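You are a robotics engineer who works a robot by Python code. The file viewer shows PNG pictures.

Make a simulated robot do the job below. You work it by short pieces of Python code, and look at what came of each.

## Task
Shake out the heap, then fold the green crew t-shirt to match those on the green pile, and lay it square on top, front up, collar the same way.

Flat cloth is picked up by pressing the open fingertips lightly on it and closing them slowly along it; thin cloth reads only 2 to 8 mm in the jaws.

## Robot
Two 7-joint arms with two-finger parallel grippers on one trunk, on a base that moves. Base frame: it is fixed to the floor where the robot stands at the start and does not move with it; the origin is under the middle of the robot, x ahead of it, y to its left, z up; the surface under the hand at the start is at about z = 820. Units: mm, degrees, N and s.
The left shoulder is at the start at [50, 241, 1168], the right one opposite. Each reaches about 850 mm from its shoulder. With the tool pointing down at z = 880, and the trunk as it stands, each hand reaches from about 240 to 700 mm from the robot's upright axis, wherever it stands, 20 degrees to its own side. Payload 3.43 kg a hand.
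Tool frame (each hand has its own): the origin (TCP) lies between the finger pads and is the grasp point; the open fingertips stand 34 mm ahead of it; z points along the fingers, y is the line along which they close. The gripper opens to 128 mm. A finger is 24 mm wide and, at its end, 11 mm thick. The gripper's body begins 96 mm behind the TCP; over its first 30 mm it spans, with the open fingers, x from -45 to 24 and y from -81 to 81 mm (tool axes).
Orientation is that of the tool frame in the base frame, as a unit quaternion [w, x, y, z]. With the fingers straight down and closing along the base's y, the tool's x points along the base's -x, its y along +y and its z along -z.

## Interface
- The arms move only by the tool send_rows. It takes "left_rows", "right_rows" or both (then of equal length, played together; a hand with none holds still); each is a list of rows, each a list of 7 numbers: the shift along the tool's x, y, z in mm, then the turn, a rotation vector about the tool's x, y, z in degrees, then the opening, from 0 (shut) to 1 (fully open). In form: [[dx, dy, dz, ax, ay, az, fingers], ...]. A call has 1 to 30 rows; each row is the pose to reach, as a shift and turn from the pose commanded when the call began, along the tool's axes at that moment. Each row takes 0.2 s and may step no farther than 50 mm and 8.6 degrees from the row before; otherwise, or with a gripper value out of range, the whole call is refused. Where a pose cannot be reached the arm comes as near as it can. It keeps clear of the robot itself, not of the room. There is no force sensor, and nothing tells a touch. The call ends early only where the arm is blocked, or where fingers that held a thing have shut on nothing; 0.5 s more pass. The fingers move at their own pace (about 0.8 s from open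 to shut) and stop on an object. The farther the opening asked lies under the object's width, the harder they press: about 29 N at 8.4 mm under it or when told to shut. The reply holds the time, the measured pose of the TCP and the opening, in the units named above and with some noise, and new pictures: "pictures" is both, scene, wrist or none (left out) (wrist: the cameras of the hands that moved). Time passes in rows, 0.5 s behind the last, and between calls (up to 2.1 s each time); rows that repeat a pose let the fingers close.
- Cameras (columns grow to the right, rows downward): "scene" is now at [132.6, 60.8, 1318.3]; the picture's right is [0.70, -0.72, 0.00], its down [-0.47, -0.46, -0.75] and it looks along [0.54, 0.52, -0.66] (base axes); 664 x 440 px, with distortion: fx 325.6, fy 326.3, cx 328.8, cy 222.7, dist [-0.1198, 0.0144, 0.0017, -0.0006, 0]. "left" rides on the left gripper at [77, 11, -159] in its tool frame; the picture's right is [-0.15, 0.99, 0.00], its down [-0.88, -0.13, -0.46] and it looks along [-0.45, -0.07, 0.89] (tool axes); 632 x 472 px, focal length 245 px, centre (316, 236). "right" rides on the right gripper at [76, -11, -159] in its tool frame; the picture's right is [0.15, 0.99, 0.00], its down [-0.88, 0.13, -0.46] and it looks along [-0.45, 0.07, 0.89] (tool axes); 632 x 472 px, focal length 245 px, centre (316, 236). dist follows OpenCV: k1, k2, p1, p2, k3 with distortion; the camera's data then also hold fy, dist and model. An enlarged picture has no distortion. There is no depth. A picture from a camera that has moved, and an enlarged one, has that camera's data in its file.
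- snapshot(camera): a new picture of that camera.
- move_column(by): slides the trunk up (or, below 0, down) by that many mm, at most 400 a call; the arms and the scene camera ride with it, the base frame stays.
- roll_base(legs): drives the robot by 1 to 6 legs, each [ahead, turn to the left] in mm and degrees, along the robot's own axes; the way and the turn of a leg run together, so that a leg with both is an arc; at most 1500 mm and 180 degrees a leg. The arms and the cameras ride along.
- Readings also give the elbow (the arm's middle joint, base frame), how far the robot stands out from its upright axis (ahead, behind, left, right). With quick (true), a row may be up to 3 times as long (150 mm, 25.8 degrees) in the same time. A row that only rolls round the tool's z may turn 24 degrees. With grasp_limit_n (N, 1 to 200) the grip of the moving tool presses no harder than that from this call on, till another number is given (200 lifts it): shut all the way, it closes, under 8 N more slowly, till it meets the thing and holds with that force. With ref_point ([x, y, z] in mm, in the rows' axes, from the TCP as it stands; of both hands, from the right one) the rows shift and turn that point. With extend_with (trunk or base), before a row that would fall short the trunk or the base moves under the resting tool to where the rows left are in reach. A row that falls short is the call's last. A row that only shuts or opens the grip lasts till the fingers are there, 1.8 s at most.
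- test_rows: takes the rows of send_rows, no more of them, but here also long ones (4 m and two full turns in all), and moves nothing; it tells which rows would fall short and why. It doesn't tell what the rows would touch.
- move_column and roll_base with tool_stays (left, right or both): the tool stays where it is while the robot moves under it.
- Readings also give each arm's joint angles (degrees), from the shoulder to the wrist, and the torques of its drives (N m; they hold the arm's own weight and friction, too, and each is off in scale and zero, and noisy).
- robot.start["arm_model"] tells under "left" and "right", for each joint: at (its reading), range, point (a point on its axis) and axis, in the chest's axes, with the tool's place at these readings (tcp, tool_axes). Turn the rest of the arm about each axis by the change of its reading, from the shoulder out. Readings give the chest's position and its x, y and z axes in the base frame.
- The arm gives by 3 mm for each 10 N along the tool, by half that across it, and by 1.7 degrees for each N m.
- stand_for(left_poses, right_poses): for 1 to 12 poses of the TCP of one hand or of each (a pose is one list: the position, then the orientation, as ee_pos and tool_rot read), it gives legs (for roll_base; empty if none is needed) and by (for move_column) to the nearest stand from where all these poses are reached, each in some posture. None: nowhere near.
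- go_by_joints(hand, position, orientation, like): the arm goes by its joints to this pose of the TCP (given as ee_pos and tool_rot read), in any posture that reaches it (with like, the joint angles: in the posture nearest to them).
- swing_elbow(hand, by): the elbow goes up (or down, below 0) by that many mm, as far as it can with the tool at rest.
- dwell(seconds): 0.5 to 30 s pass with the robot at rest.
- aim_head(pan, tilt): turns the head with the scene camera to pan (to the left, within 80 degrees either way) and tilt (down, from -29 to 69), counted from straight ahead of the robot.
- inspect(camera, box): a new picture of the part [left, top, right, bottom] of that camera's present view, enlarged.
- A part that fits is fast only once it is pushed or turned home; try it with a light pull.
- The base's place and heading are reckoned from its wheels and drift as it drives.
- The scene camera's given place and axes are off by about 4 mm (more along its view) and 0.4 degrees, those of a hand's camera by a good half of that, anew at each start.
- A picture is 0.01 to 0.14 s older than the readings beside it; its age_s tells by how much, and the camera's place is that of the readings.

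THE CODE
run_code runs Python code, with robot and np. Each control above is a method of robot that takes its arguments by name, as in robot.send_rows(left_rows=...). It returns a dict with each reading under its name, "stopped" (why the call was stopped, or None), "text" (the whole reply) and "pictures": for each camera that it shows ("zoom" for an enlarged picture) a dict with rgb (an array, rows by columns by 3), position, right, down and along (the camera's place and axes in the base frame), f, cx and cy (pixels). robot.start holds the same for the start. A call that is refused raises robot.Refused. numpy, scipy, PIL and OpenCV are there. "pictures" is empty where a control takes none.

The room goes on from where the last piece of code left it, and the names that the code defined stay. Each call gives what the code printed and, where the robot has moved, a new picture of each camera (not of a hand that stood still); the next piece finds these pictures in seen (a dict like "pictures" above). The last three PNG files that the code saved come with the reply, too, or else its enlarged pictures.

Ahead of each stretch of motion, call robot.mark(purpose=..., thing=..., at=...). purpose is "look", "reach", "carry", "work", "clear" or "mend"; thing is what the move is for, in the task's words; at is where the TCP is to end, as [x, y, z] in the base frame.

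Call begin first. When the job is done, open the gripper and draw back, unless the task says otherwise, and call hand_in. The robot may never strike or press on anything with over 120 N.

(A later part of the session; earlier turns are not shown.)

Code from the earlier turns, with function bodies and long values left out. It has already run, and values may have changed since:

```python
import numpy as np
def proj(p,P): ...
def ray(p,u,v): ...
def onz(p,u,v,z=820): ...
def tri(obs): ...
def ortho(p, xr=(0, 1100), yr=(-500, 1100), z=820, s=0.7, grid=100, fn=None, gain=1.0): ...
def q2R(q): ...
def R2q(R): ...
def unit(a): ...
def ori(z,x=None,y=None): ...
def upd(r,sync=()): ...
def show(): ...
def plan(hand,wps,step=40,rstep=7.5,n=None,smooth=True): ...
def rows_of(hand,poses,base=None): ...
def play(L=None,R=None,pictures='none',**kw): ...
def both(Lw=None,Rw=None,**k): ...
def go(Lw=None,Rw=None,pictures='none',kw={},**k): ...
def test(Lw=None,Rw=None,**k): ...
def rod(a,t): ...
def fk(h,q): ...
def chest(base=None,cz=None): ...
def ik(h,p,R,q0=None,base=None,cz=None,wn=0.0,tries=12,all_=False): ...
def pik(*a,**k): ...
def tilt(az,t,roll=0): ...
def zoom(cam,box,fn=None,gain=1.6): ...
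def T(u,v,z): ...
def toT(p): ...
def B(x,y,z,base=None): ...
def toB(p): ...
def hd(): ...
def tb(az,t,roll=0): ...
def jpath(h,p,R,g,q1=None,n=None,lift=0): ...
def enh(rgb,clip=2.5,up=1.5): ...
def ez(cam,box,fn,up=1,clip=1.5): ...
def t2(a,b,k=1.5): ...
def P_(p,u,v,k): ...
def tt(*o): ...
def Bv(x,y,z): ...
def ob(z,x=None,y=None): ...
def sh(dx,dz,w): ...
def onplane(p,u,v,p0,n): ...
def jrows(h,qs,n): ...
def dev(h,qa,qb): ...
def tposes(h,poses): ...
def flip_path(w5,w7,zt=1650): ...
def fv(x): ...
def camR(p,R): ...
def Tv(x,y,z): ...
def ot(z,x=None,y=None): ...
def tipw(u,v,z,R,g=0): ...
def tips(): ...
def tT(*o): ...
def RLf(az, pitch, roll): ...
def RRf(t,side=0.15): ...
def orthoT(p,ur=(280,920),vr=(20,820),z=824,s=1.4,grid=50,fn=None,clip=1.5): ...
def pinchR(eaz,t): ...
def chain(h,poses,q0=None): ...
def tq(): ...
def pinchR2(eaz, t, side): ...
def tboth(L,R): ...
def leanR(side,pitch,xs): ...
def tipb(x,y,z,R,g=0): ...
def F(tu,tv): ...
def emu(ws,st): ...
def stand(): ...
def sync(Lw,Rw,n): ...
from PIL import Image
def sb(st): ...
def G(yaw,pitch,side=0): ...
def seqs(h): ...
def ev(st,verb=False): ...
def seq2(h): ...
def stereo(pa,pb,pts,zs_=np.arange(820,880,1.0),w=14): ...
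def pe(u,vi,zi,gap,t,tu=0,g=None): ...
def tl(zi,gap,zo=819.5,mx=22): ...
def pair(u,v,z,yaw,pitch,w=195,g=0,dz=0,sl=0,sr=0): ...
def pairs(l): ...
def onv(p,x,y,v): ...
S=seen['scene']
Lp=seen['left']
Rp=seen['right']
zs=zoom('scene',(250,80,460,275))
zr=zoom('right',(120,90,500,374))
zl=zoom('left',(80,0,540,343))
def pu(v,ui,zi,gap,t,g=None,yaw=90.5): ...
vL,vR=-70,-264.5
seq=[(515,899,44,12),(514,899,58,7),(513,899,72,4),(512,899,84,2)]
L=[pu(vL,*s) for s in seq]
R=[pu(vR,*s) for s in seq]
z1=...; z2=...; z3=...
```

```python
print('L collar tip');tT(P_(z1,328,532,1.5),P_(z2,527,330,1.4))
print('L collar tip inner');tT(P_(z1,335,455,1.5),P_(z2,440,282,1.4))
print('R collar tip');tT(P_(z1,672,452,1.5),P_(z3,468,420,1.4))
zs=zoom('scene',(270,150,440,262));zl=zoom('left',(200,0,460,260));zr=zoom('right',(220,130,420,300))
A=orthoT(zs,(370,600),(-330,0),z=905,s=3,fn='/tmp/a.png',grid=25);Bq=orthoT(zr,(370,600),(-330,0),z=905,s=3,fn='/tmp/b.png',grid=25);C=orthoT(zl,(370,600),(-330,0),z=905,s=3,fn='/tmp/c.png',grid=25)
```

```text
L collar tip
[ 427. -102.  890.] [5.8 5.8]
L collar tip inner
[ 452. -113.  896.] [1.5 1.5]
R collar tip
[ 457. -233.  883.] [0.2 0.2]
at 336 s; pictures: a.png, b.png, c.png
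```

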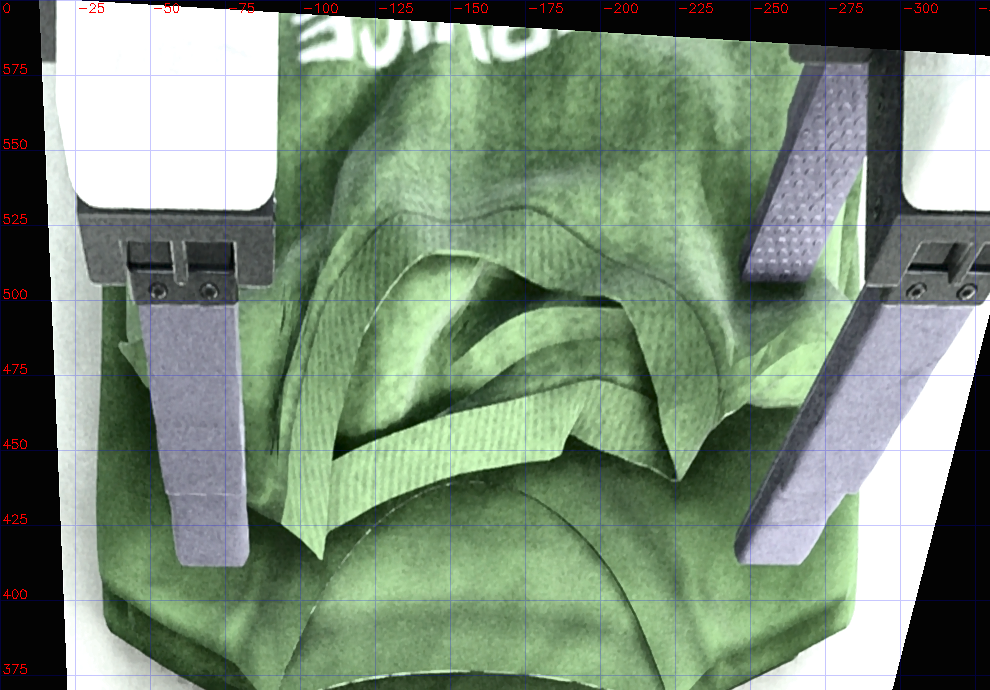

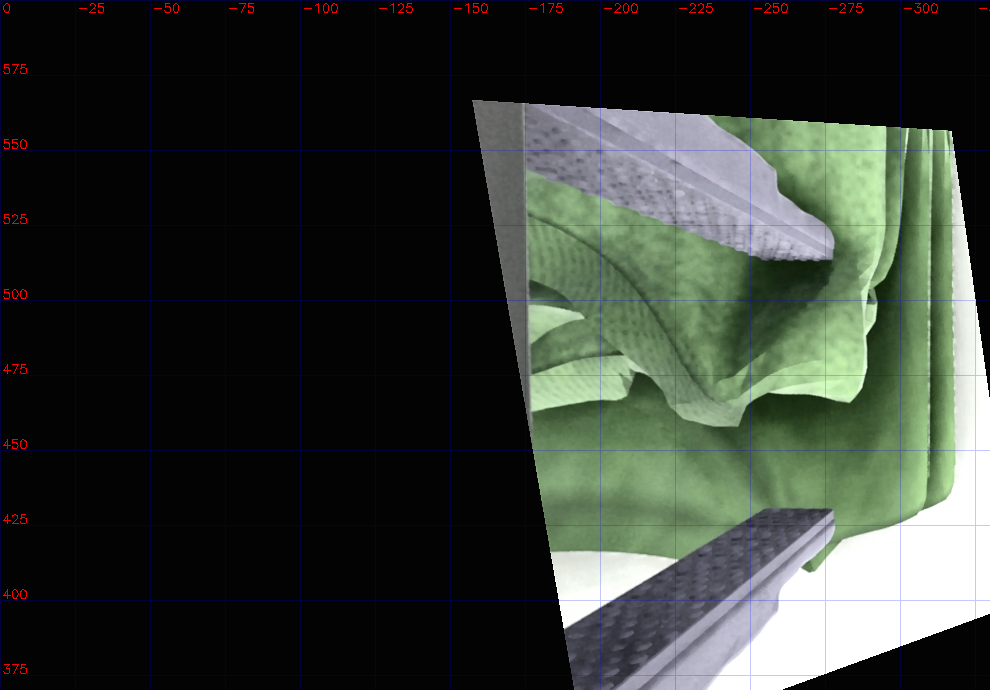

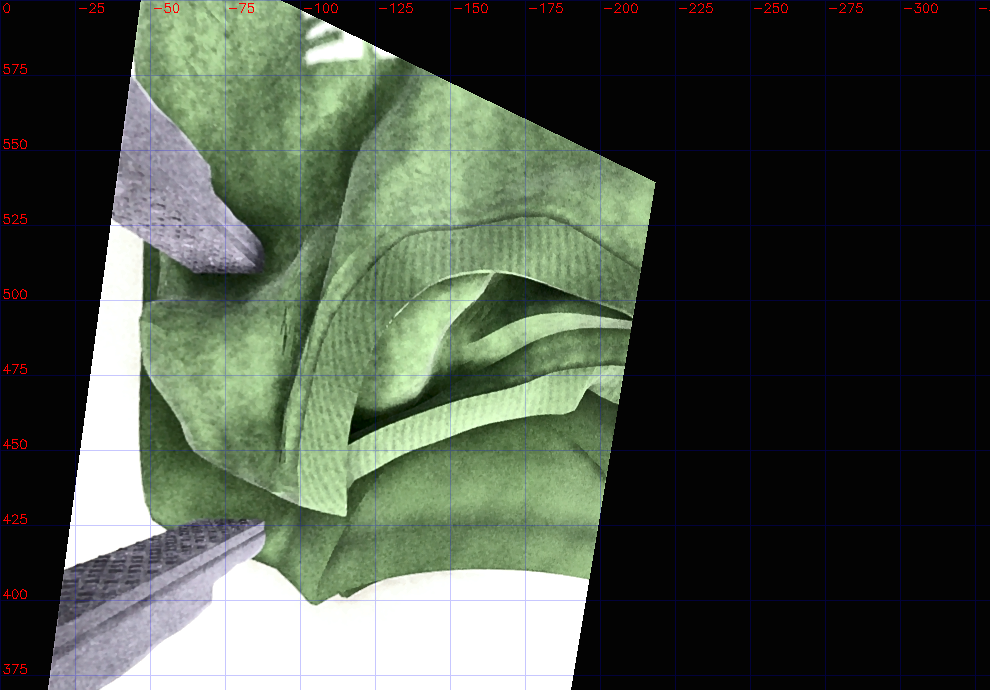

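```python
sL=[(509,897,74,4),(505,896,62,6),(500,894,50,8),(495,893,38,9),(490,893,27,10),(486,892,17,12),(484,892,9,12,0),(484,892,8,12,0)]
sR=[(510,897,72,3),(508,896,60,4),(505,895,48,5),(502,895,37,6),(499,894,26,8),(497,894,16,10),(495,894,8,10,0),(495,894,7,10,0)]
L=[pu(vL,*s) for s in sL];R=[pu(vR,*s) for s in sR]
if tboth(L,R):
    robot.mark(purpose='work',thing='draw the shoulders of the green crew t-shirt out to match the pile',at=list(T(435,vL,930).round()))
    r=play(L,R);show();print(tips(),tq())
    z1=ez('scene',(260,80,440,250),'/tmp/a.png',up=1.5,clip=3)
    z2=ez('left',(200,60,460,290),'/tmp/b.png',up=1.4,clip=3)
    z3=ez('right',(220,130,420,300),'/tmp/c.png',up=1.4,clip=3)
```

```text
every row is in reach
left [476.6  30.2 926.1] cmd [477.2  30.8 924.4] z [ 0.21  0.04 -0.98] x [ 0.2  -0.98  0.  ] w 9.6 q [ 103.   15. -118.   93.  -92.   62.   -8.] el [291.0, 258.0, 1280.0]
right [ 529.9 -156.6  928.1] cmd [ 530.3 -156.8  926.9] z [ 0.17  0.04 -0.98] x [ 0.2  -0.98 -0.  ] w 8.5 q [  80.   33.  -88.   94. -107.   82.  148.] el [363.0, -438.0, 1176.0]
base [-9.7, -98.3, 8.6] chest [-9.1, -95.3, 1222.7] out [570.0, 280.0, 370.0, 460.0] trav [-394.0, 7.0] head [0.0, 55.9] t 338.2 stopped None
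[array([479.6, -70.4, 892.9]), array([ 491.4, -264.1,  894.6])] (array([14.47,  1.02,  6.63, -2.8 ,  0.22,  0.19, -0.11]), array([10.51, -0.22,  4.53,  1.08,  0.11, -0.03, -0.04]))
at 338 s; pictures: scene, right, left, a.png, b.png, c.png
```

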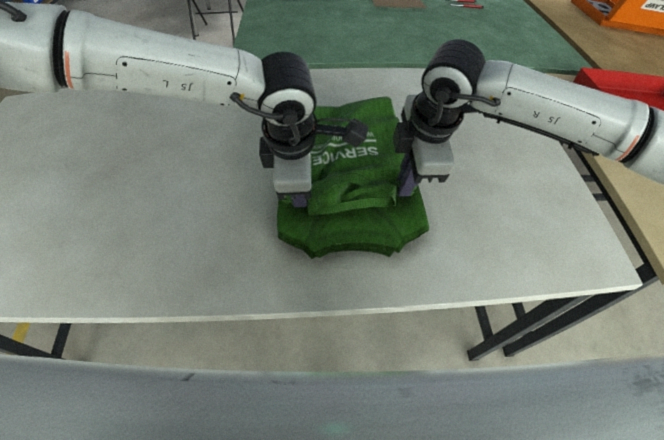

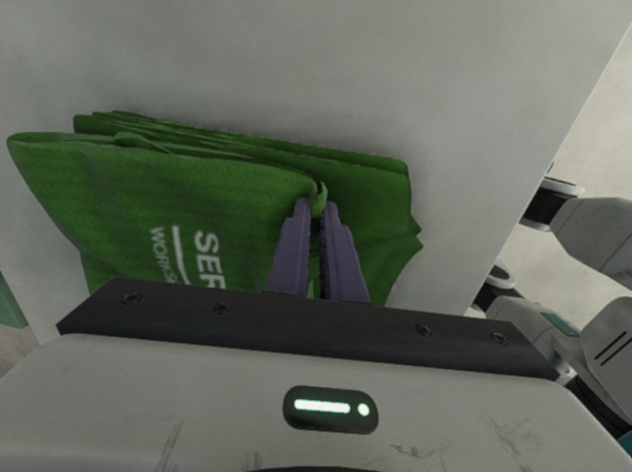

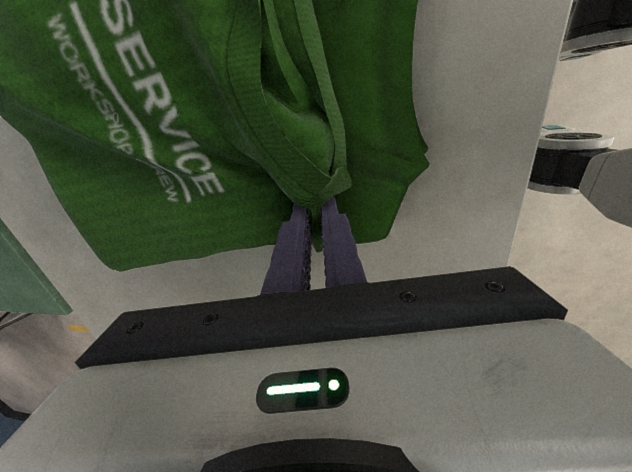

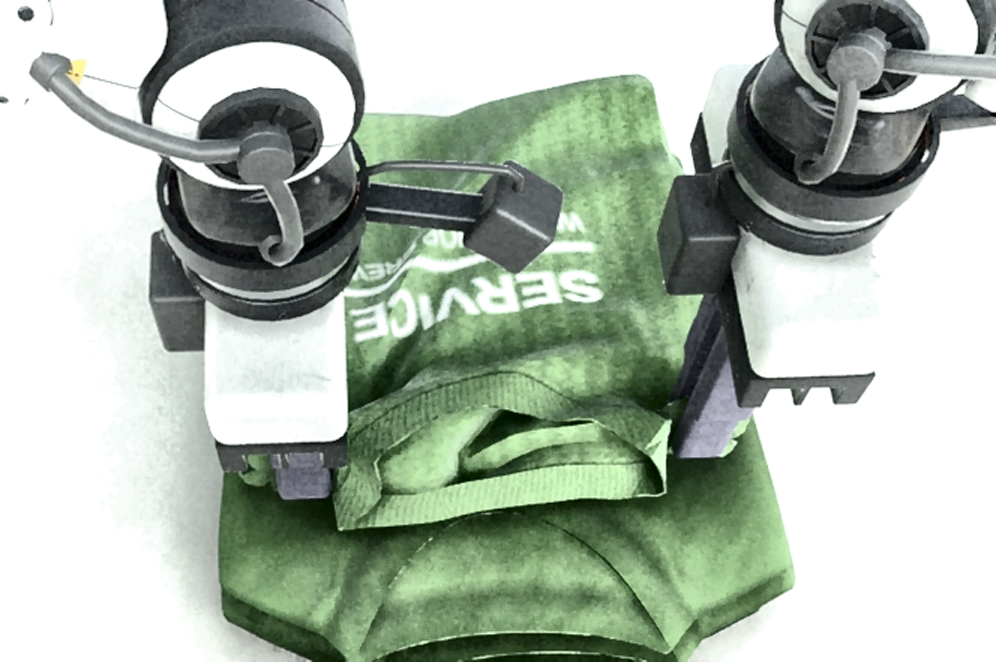

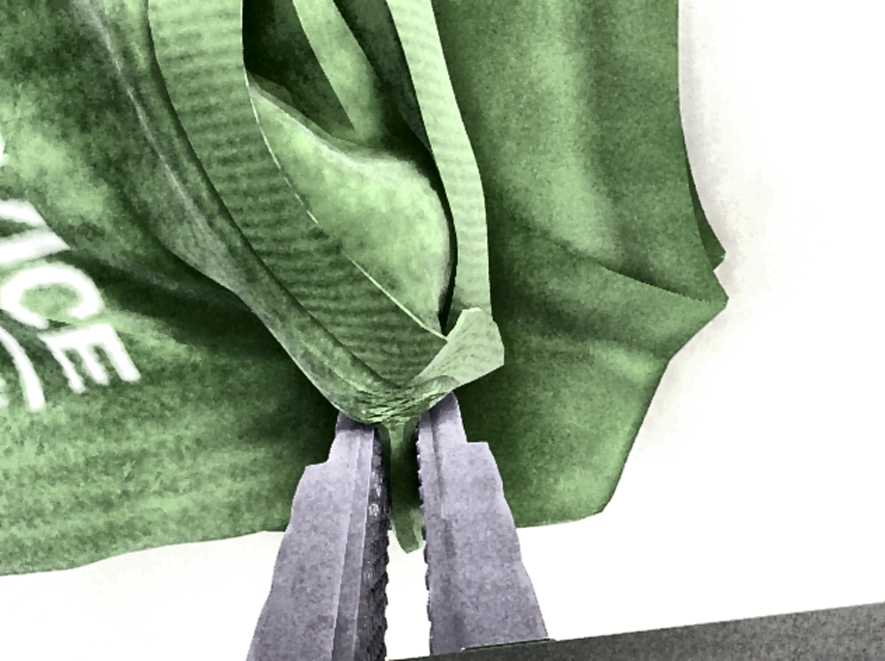

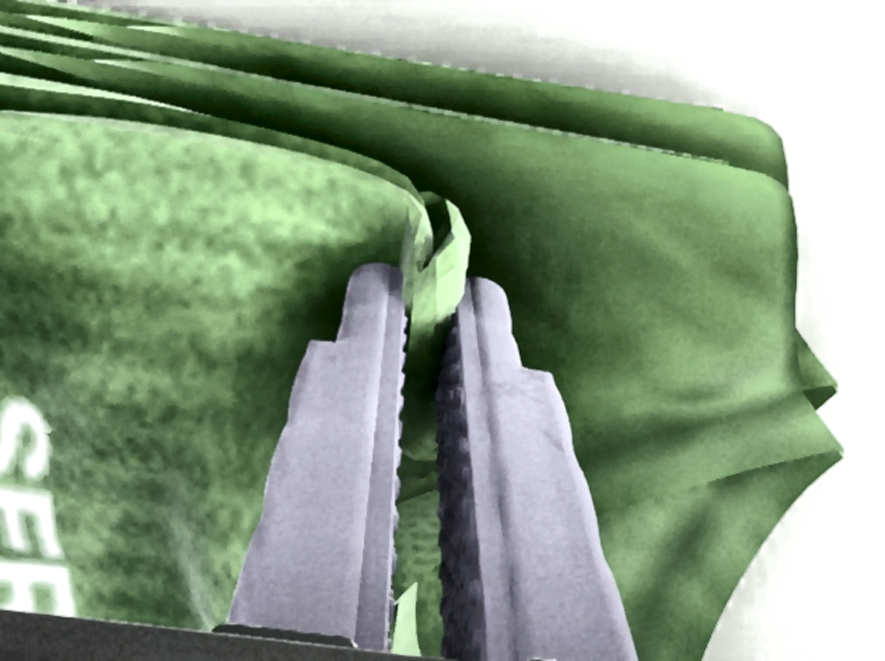

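```python
L=[pu(vL,483,905,8,14,0),pu(vL,480,918,8,17,0),pu(vL,477,926,8,20,0)];R=[pu(vR,492,906,7,13,0),pu(vR,486,918,7,17,0),pu(vR,480,926,7,20,0)]
if tboth(L,R):
    r=play(L,R);show();print(tips(),tq())
    z1=ez('scene',(265,150,435,250),'/tmp/a.png',up=1.5,clip=4)
    z2=ez('left',(200,60,460,290),'/tmp/b.png',up=1.4,clip=3)
    z3=ez('right',(220,130,420,300),'/tmp/c.png',up=1.4,clip=3)
```

```text
every row is in reach
left [465.4  29.  956.3] cmd [466.   28.4 956.6] z [ 0.34  0.06 -0.94] x [ 0.2  -0.98  0.  ] w 9.2 q [ 108.   16. -119.  104. -100.   63.    3.] el [281.0, 264.0, 1308.0]
right [ 510.9 -160.6  956.5] cmd [ 510.2 -161.   956.8] z [ 0.33  0.06 -0.94] x [ 0.2  -0.98  0.01] w 7.5 q [  81.   39.  -88.  109. -116.   82.  158.] el [352.0, -466.0, 1185.0]
base [-9.6, -98.3, 8.6] chest [-8.2, -95.2, 1222.7] out [530.0, 280.0, 380.0, 480.0] trav [-394.0, 7.0] head [0.0, 55.9] t 340.1 stopped None
[array([472.7, -69.4, 924.3]), array([ 477.3, -264.4,  924.5])] (array([17.  ,  1.17,  7.48, -2.47, -0.54,  0.03, -0.1 ]), array([11.39, -0.26,  6.2 ,  0.87, -0.26, -0.15, -0.05]))
at 340 s; pictures: scene, right, left, a.png, b.png, c.png
```

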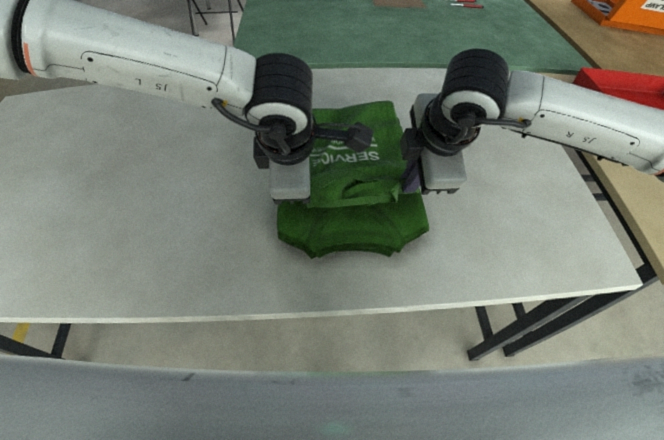

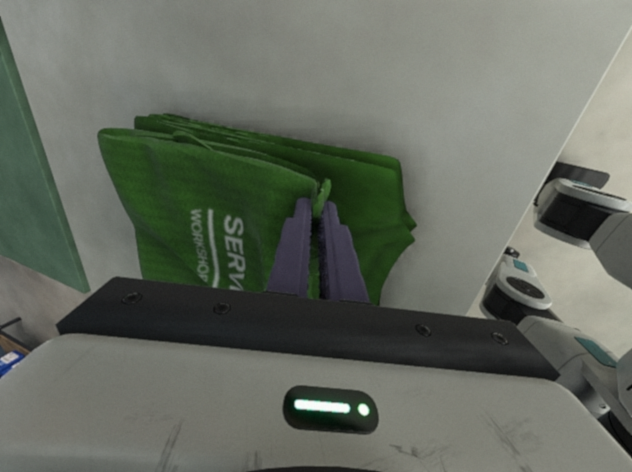

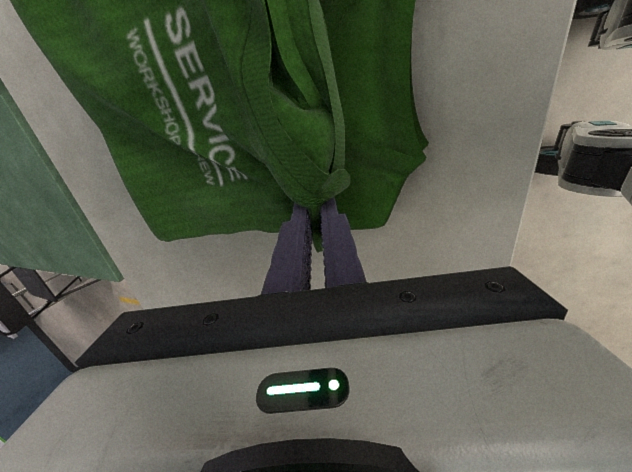

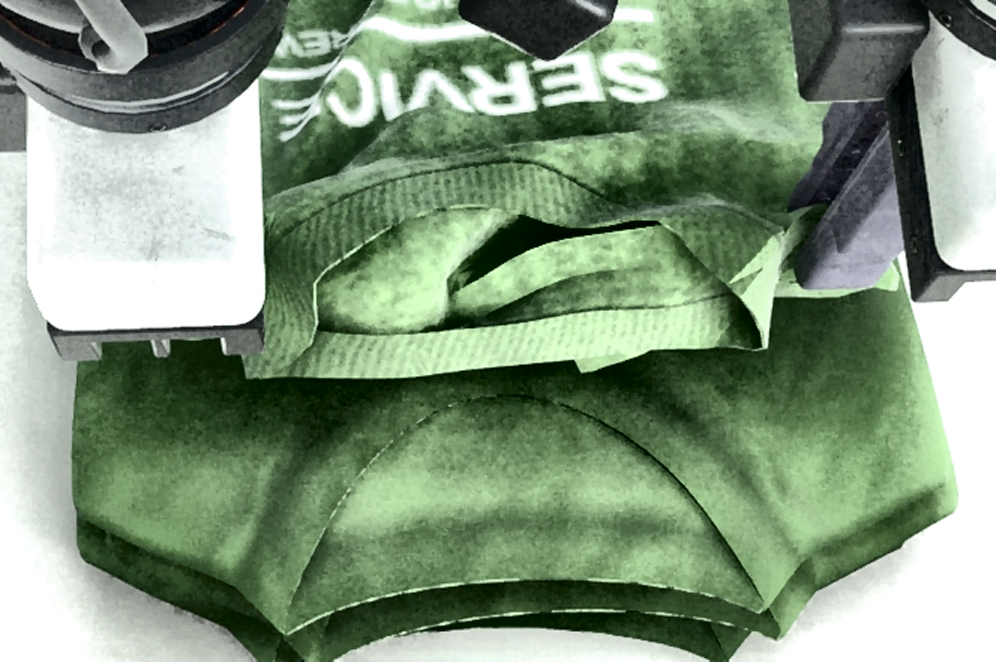

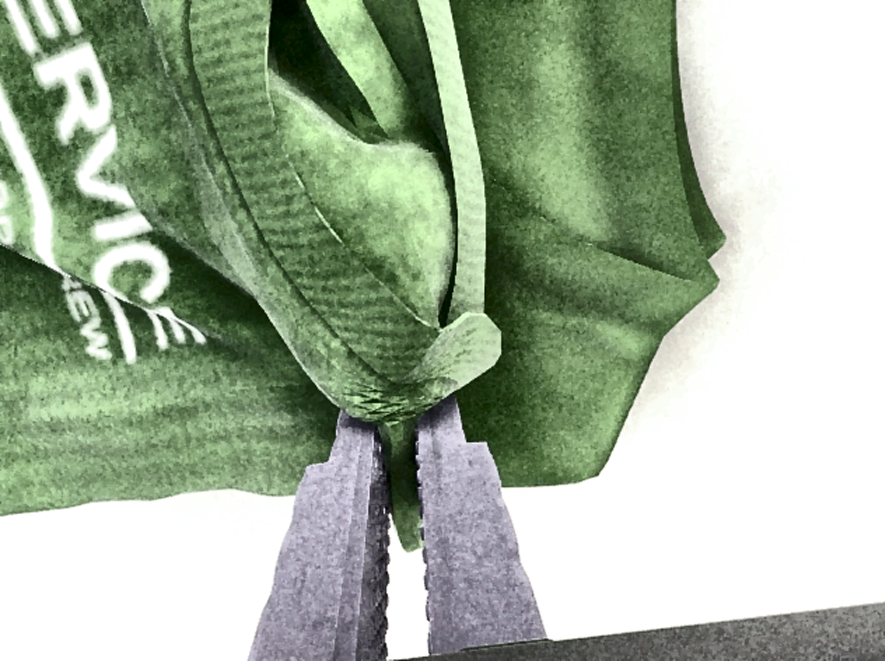

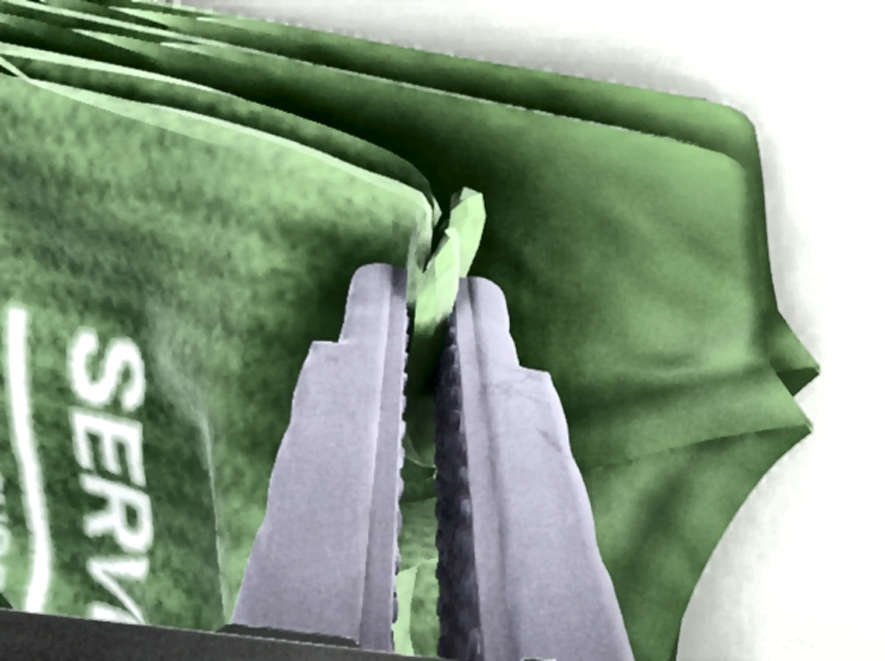

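```python
z4=ez('right',(80,100,340,230),'/tmp/c.png',up=1.5,clip=4)
z5=ez('scene',(260,80,440,200),'/tmp/a.png',up=1.5,clip=3)
z6=ez('left',(100,150,330,270),'/tmp/b.png',up=1.5,clip=3)
S=seen['scene'];Lp=seen['left'];Rp=seen['right']
print('fold R');tT((S,391,102),(Rp,99,131))
print('fold L',toT(onz(Lp,160,240,893)).round())
```

```text
fold R
[ 752. -284.  902.] [4.7 4.7]
fold L [735. -17. 893.]
at 340 s; pictures: c.png, a.png, b.png
```

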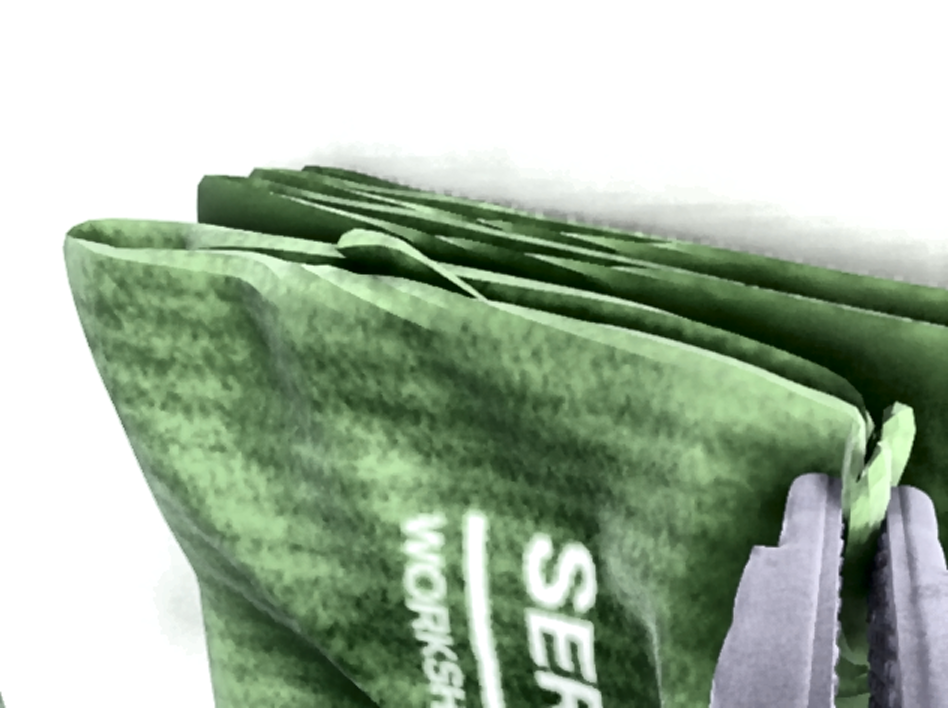

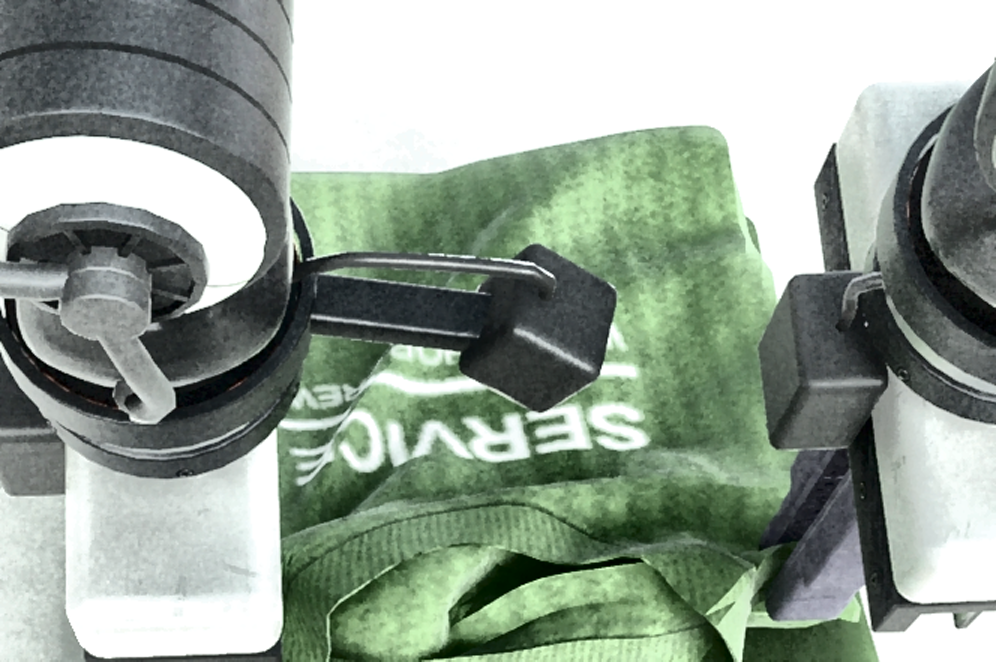

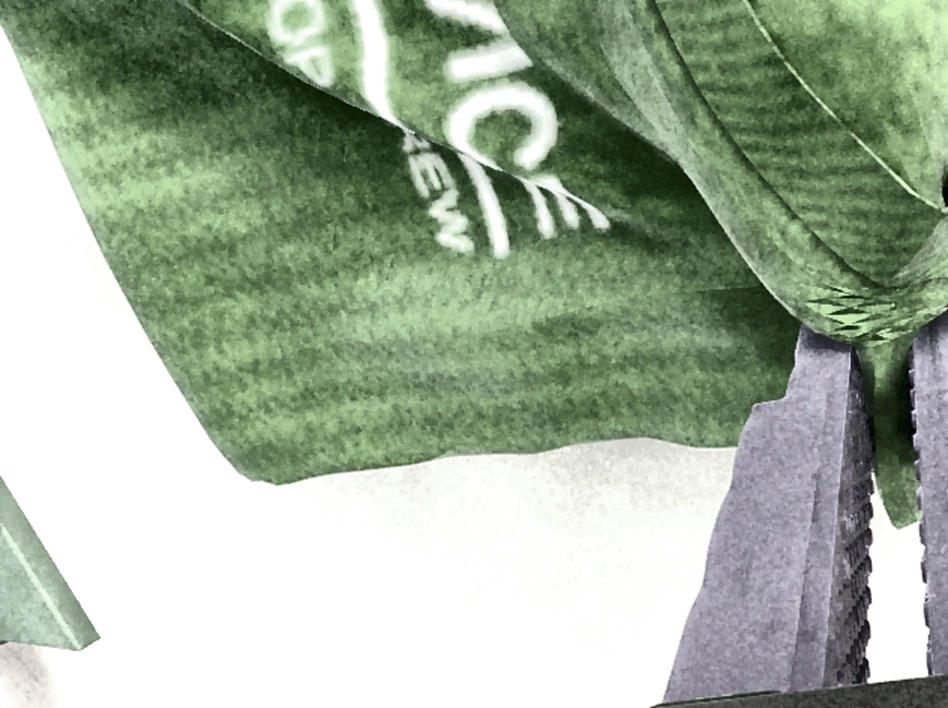

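```python
L=[pu(-68,476,924,8,19,0),pu(-67,474,918,8,18,0),pu(-66,473,910,8,17,0),pu(-66,472,900,8,16,0)]
R=[pu(-266,472,924,7,19,0),pu(-268,464,918,7,18,0),pu(-269,459,910,7,17,0),pu(-269,457,900,7,16,0)]
if tboth(L,R):
    r=play(L,R);show();print(tips(),tq())
    z4=ez('right',(40,90,420,300),'/tmp/c.png',up=1.5,clip=4)
    z5=ez('scene',(260,80,440,270),'/tmp/a.png',up=1.5,clip=3)
    z6=ez('left',(60,0,460,300),'/tmp/b.png',up=1.5,clip=3)
```

```text
every row is in reach
left [461.6  32.4 932.9] cmd [462.4  31.7 931.6] z [ 0.28  0.06 -0.96] x [ 0.2  -0.98  0.  ] w 9.2 q [ 105.   16. -120.  101.  -98.   62.   -0.] el [285.0, 265.0, 1292.0]
right [ 491.2 -169.6  931.9] cmd [ 490.8 -169.8  931.7] z [ 0.27  0.06 -0.96] x [ 0.2  -0.98 -0.  ] w 7.8 q [  80.   40.  -89.  110. -114.   80.  158.] el [347.1, -473.0, 1178.0]
base [-9.7, -98.3, 8.6] chest [-8.8, -95.3, 1222.8] out [520.0, 280.0, 380.0, 480.0] trav [-394.0, 7.0] head [0.0, 55.9] t 341.5 stopped None
[array([467.7, -65.2, 900.3]), array([ 454.2, -268.7,  899.2])] (array([15.67,  0.79,  6.53, -2.01, -0.11, -0.04, -0.08]), array([ 9.97,  0.21,  5.78,  0.93,  0.06,  0.15, -0.11]))
at 342 s; pictures: scene, right, left, c.png, a.png, b.png
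```

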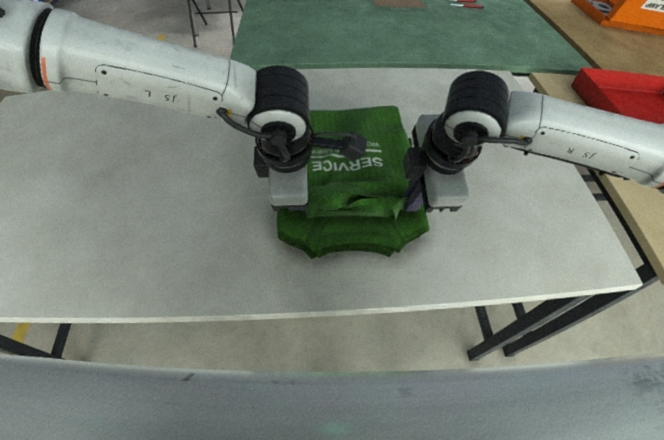

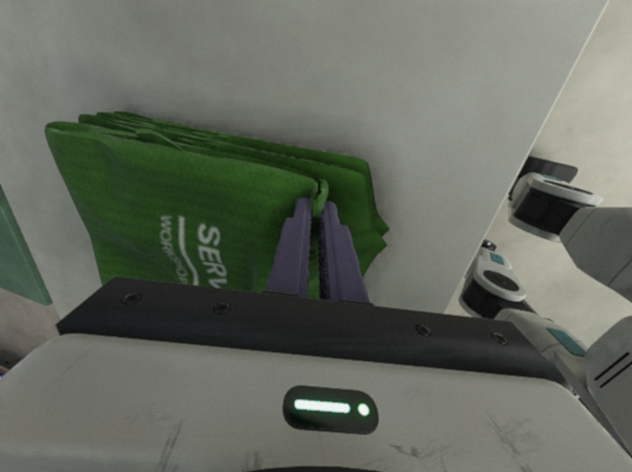

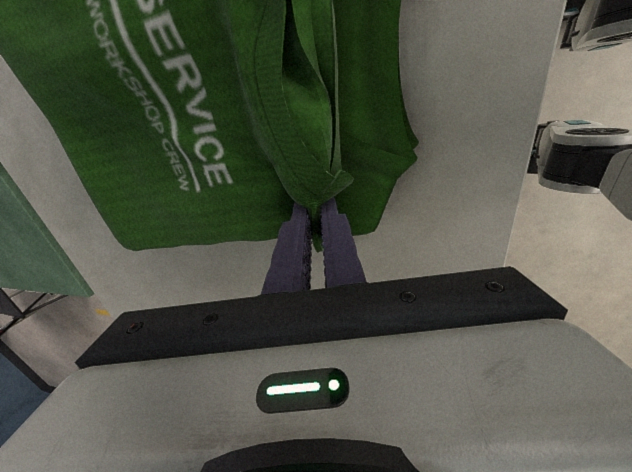

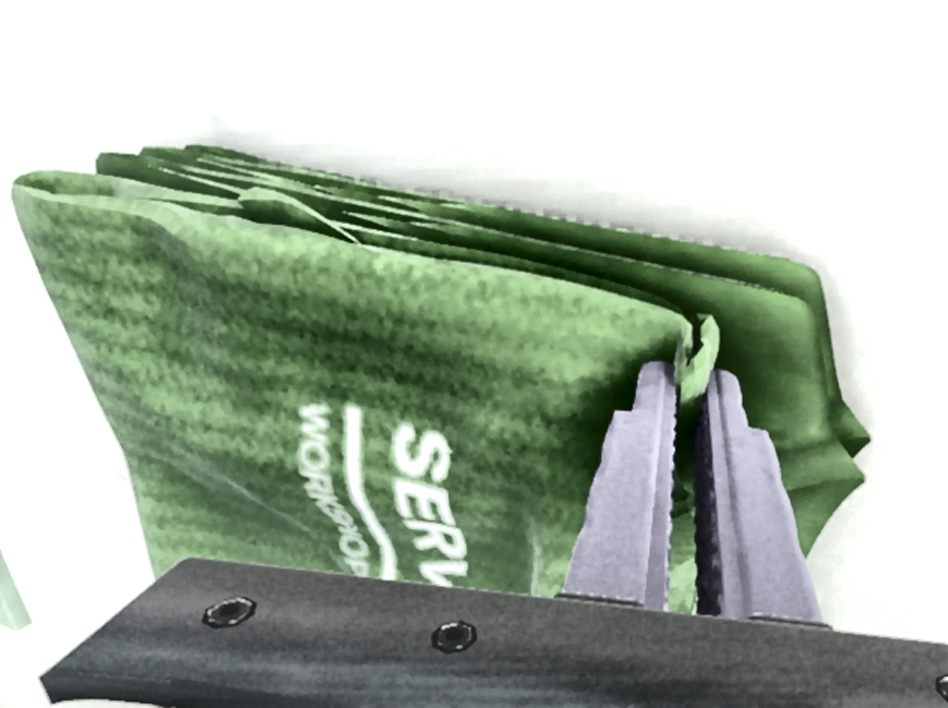

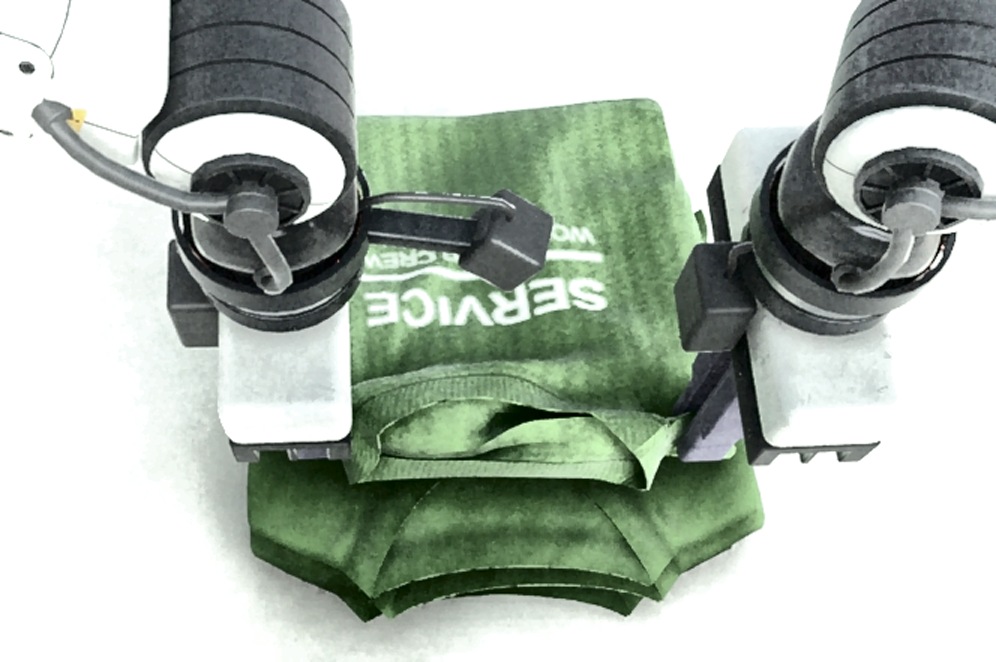

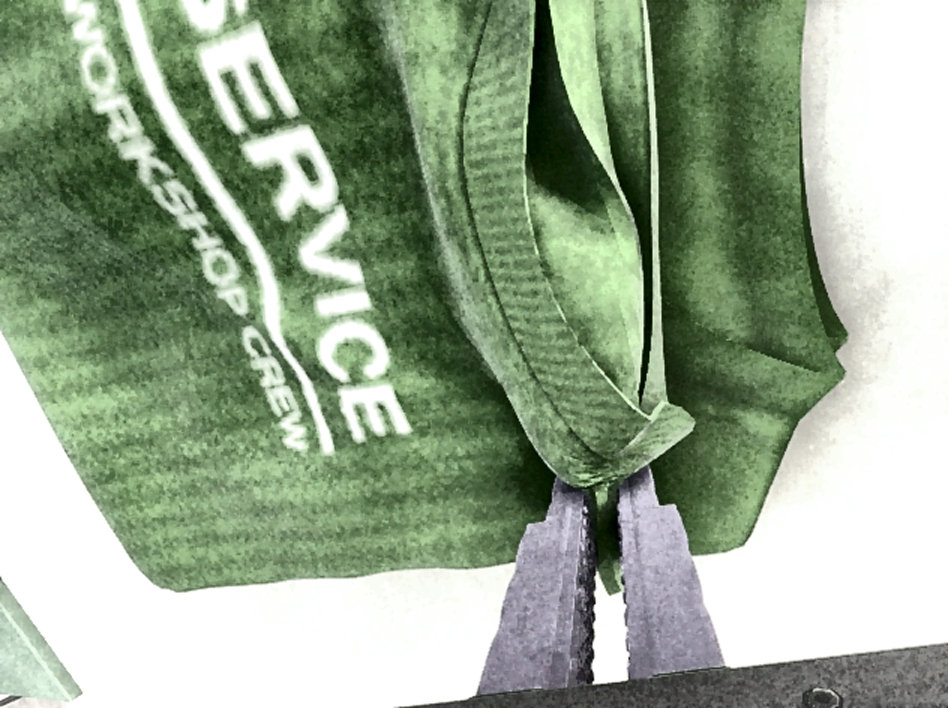

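```python
S=seen['scene'];Lp=seen['left'];Rp=seen['right']
print('fold R');tT(P_(z5,655,101,1.5),P_(z4,13,185,1.5))
print('fold L',[toT(onz(z6,160/1.5,587/1.5,z)).round() for z in(890,900)])
print('S of SERVICE');tT(P_(z5,605,293,1.5),P_(z4,418,425,1.5))
print('E of SERVICE');tT(P_(z5,368,308,1.5),P_(z6,385,440,1.5))
_=orthoT(z5,(330,820),(-360,40),z=905,s=1.6,fn='/tmp/a.png')
```

```text
fold R
[ 726. -292.  908.] [4.9 4.9]
fold L [array([740., -21., 890.]), array([723., -27., 900.])]
S of SERVICE
[ 558. -231.  901.] [2.3 2.3]
E of SERVICE
[548. -96. 905.] [0.2 0.2]
at 342 s; pictures: a.png
```

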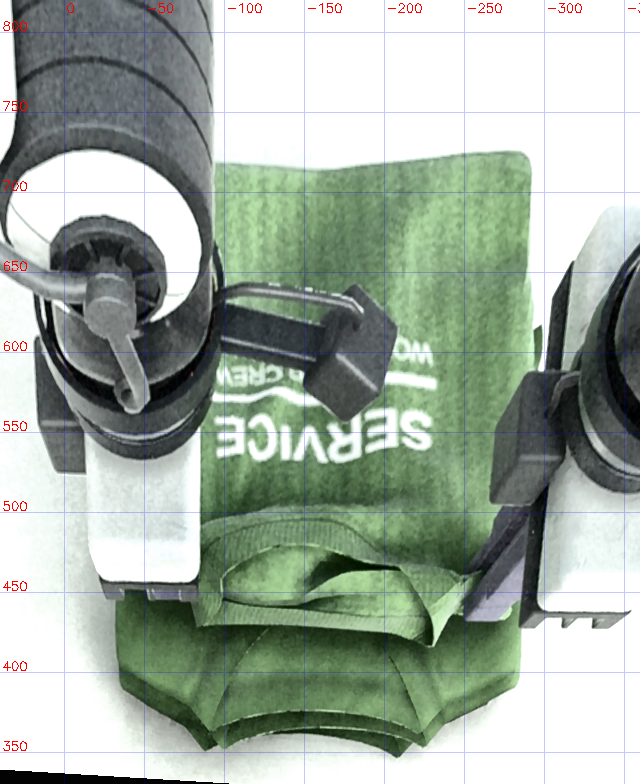

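```python
seq=[(0,900,18,13),(0,900,32,9),(-1,900,48,5),(-2,900,64,2),(-3,900,80,0)]
L=[pu(-66,472+d,z,g,t) for d,z,g,t in seq];R=[pu(-269,457+d,z,g,t) for d,z,g,t in seq]
if tboth(L,R):
    robot.mark(purpose='clear',thing='green crew t-shirt',at=list(T(400,-66,1000).round()))
    r=play(L,R);show();print(tips(),tq())
    z1=ez('scene',(265,150,445,270),'/tmp/a.png',up=1.5,clip=3)
    z2=ez('left',(200,60,460,290),'/tmp/b.png',up=1.4,clip=3)
    z3=ez('right',(220,130,420,300),'/tmp/c.png',up=1.4,clip=3)
```

```text
every row is in reach
left [432.8  25.8 934.5] cmd [433.3  25.4 934. ] z [ 0. -0. -1.] x [ 0.2  -0.98  0.  ] w 80.3 q [ 102.   17. -115.   93.  -79.   68.  -16.] el [288.0, 267.0, 1279.0]
right [ 460.8 -176.2  933.9] cmd [ 461.2 -176.2  934. ] z [ 0. -0. -1.] x [ 0.2  -0.98  0.  ] w 79.8 q [ 80.  37. -87. 102. -98.  88. 152.] el [355.0, -458.0, 1180.0]
base [-9.6, -98.3, 8.6] chest [-8.4, -95.3, 1223.0] out [520.0, 280.0, 380.0, 470.0] trav [-394.0, 7.0] head [0.0, 55.9] t 343.3 stopped None
[array([428.7, -65.6, 900.5]), array([ 413.8, -268.9,  899.9])] (array([16.91, -0.04,  7.65, -2.78,  0.31,  0.13, -0.11]), array([11.7 ,  0.91,  6.07,  1.32,  0.06, -0.07, -0.11]))
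at 343 s; pictures: scene, right, left, a.png, b.png, c.png
```

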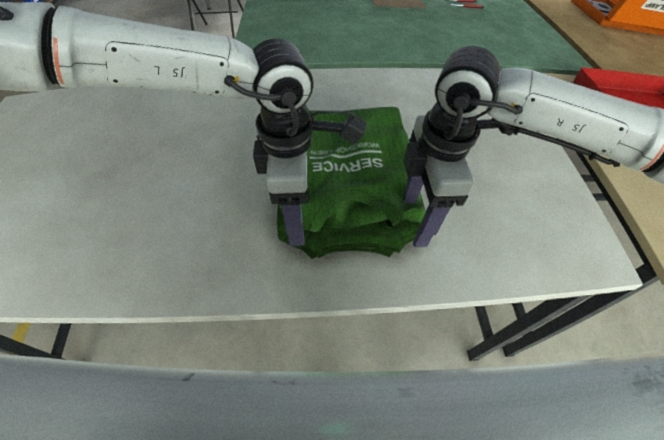

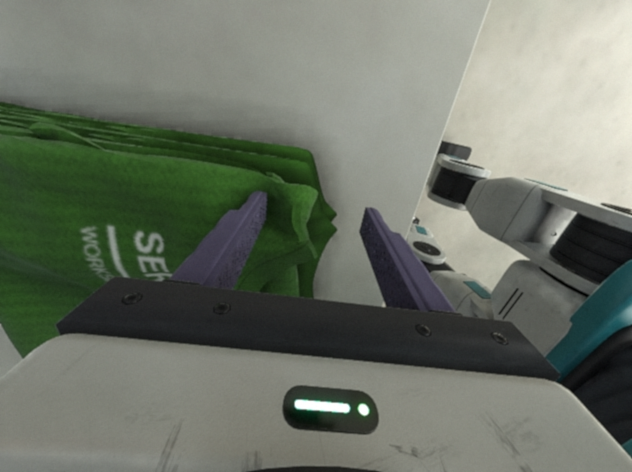

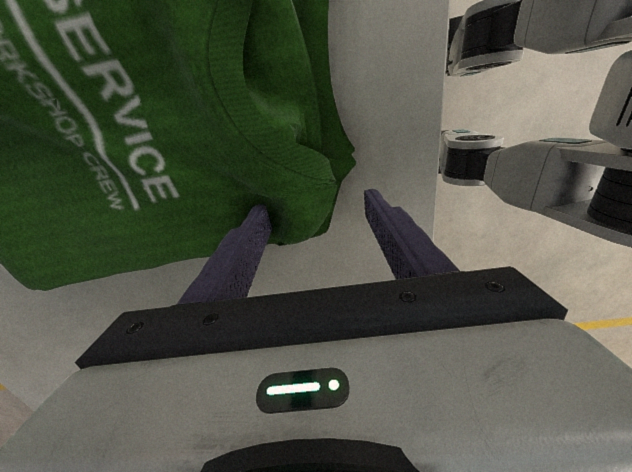

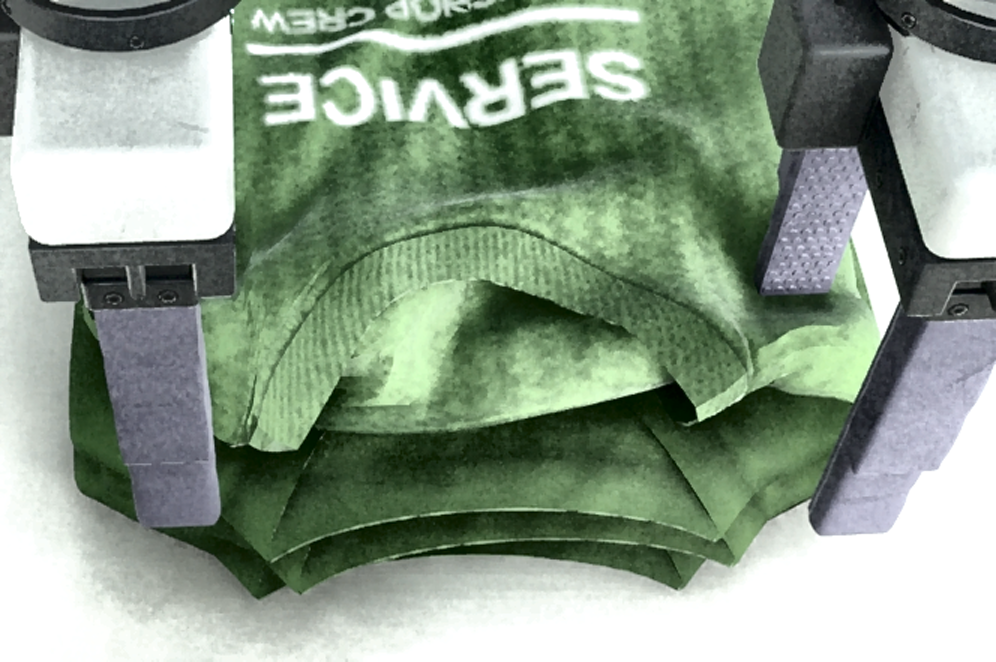

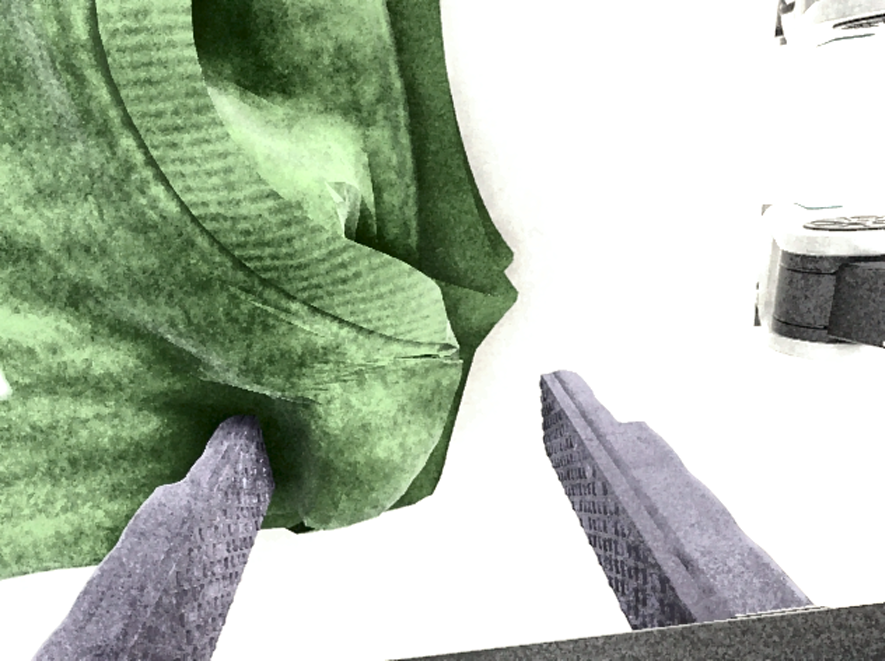

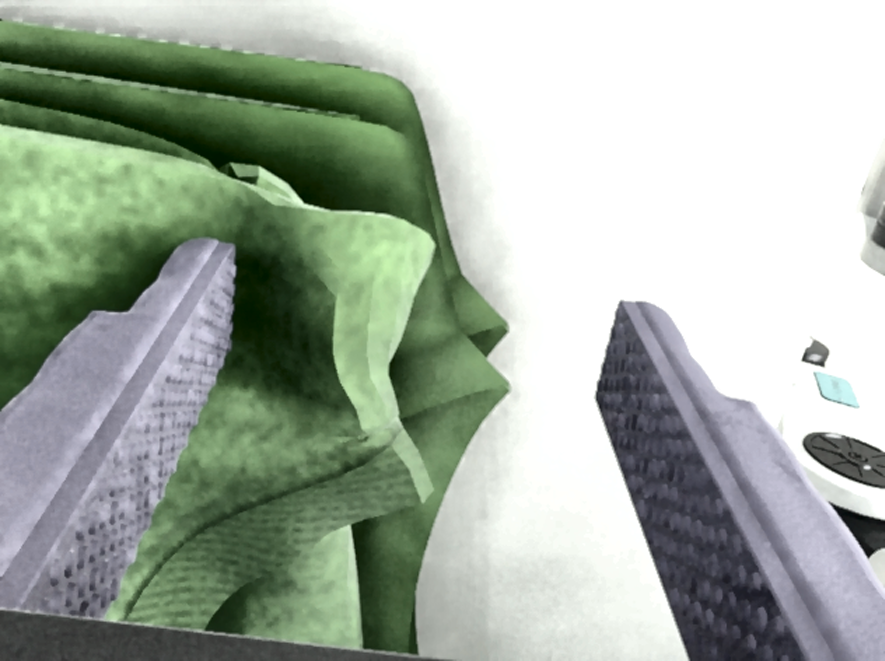

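```python
z1=ez('scene',(295,190,415,260),'/tmp/a.png',up=1.5,clip=4)
z2=ez('left',(220,0,400,200),'/tmp/b.png',up=1.5,clip=4)
zl=z2
print(z1['rgb'].shape,z2['rgb'].shape)
_=orthoT(z1,(370,520),(-300,-30),z=895,s=3.5,fn='/tmp/c.png',grid=25)
A=orthoT(z2,(370,520),(-300,-30),z=895,s=3.5,fn='/tmp/d.png',grid=25)
im=np.vstack([np.array(Image.open('/tmp/c.png')),np.array(Image.open('/tmp/d.png'))]);Image.fromarray(im).save('/tmp/c.png')
Image.open('/tmp/a.png').save('/tmp/a2.png');Image.open('/tmp/b.png').save('/tmp/b2.png');Image.open('/tmp/c.png').save('/tmp/c2.png')
```

```text
(441, 664, 3) (472, 632, 3)
at 343 s; pictures: a2.png, b2.png, c2.png
```

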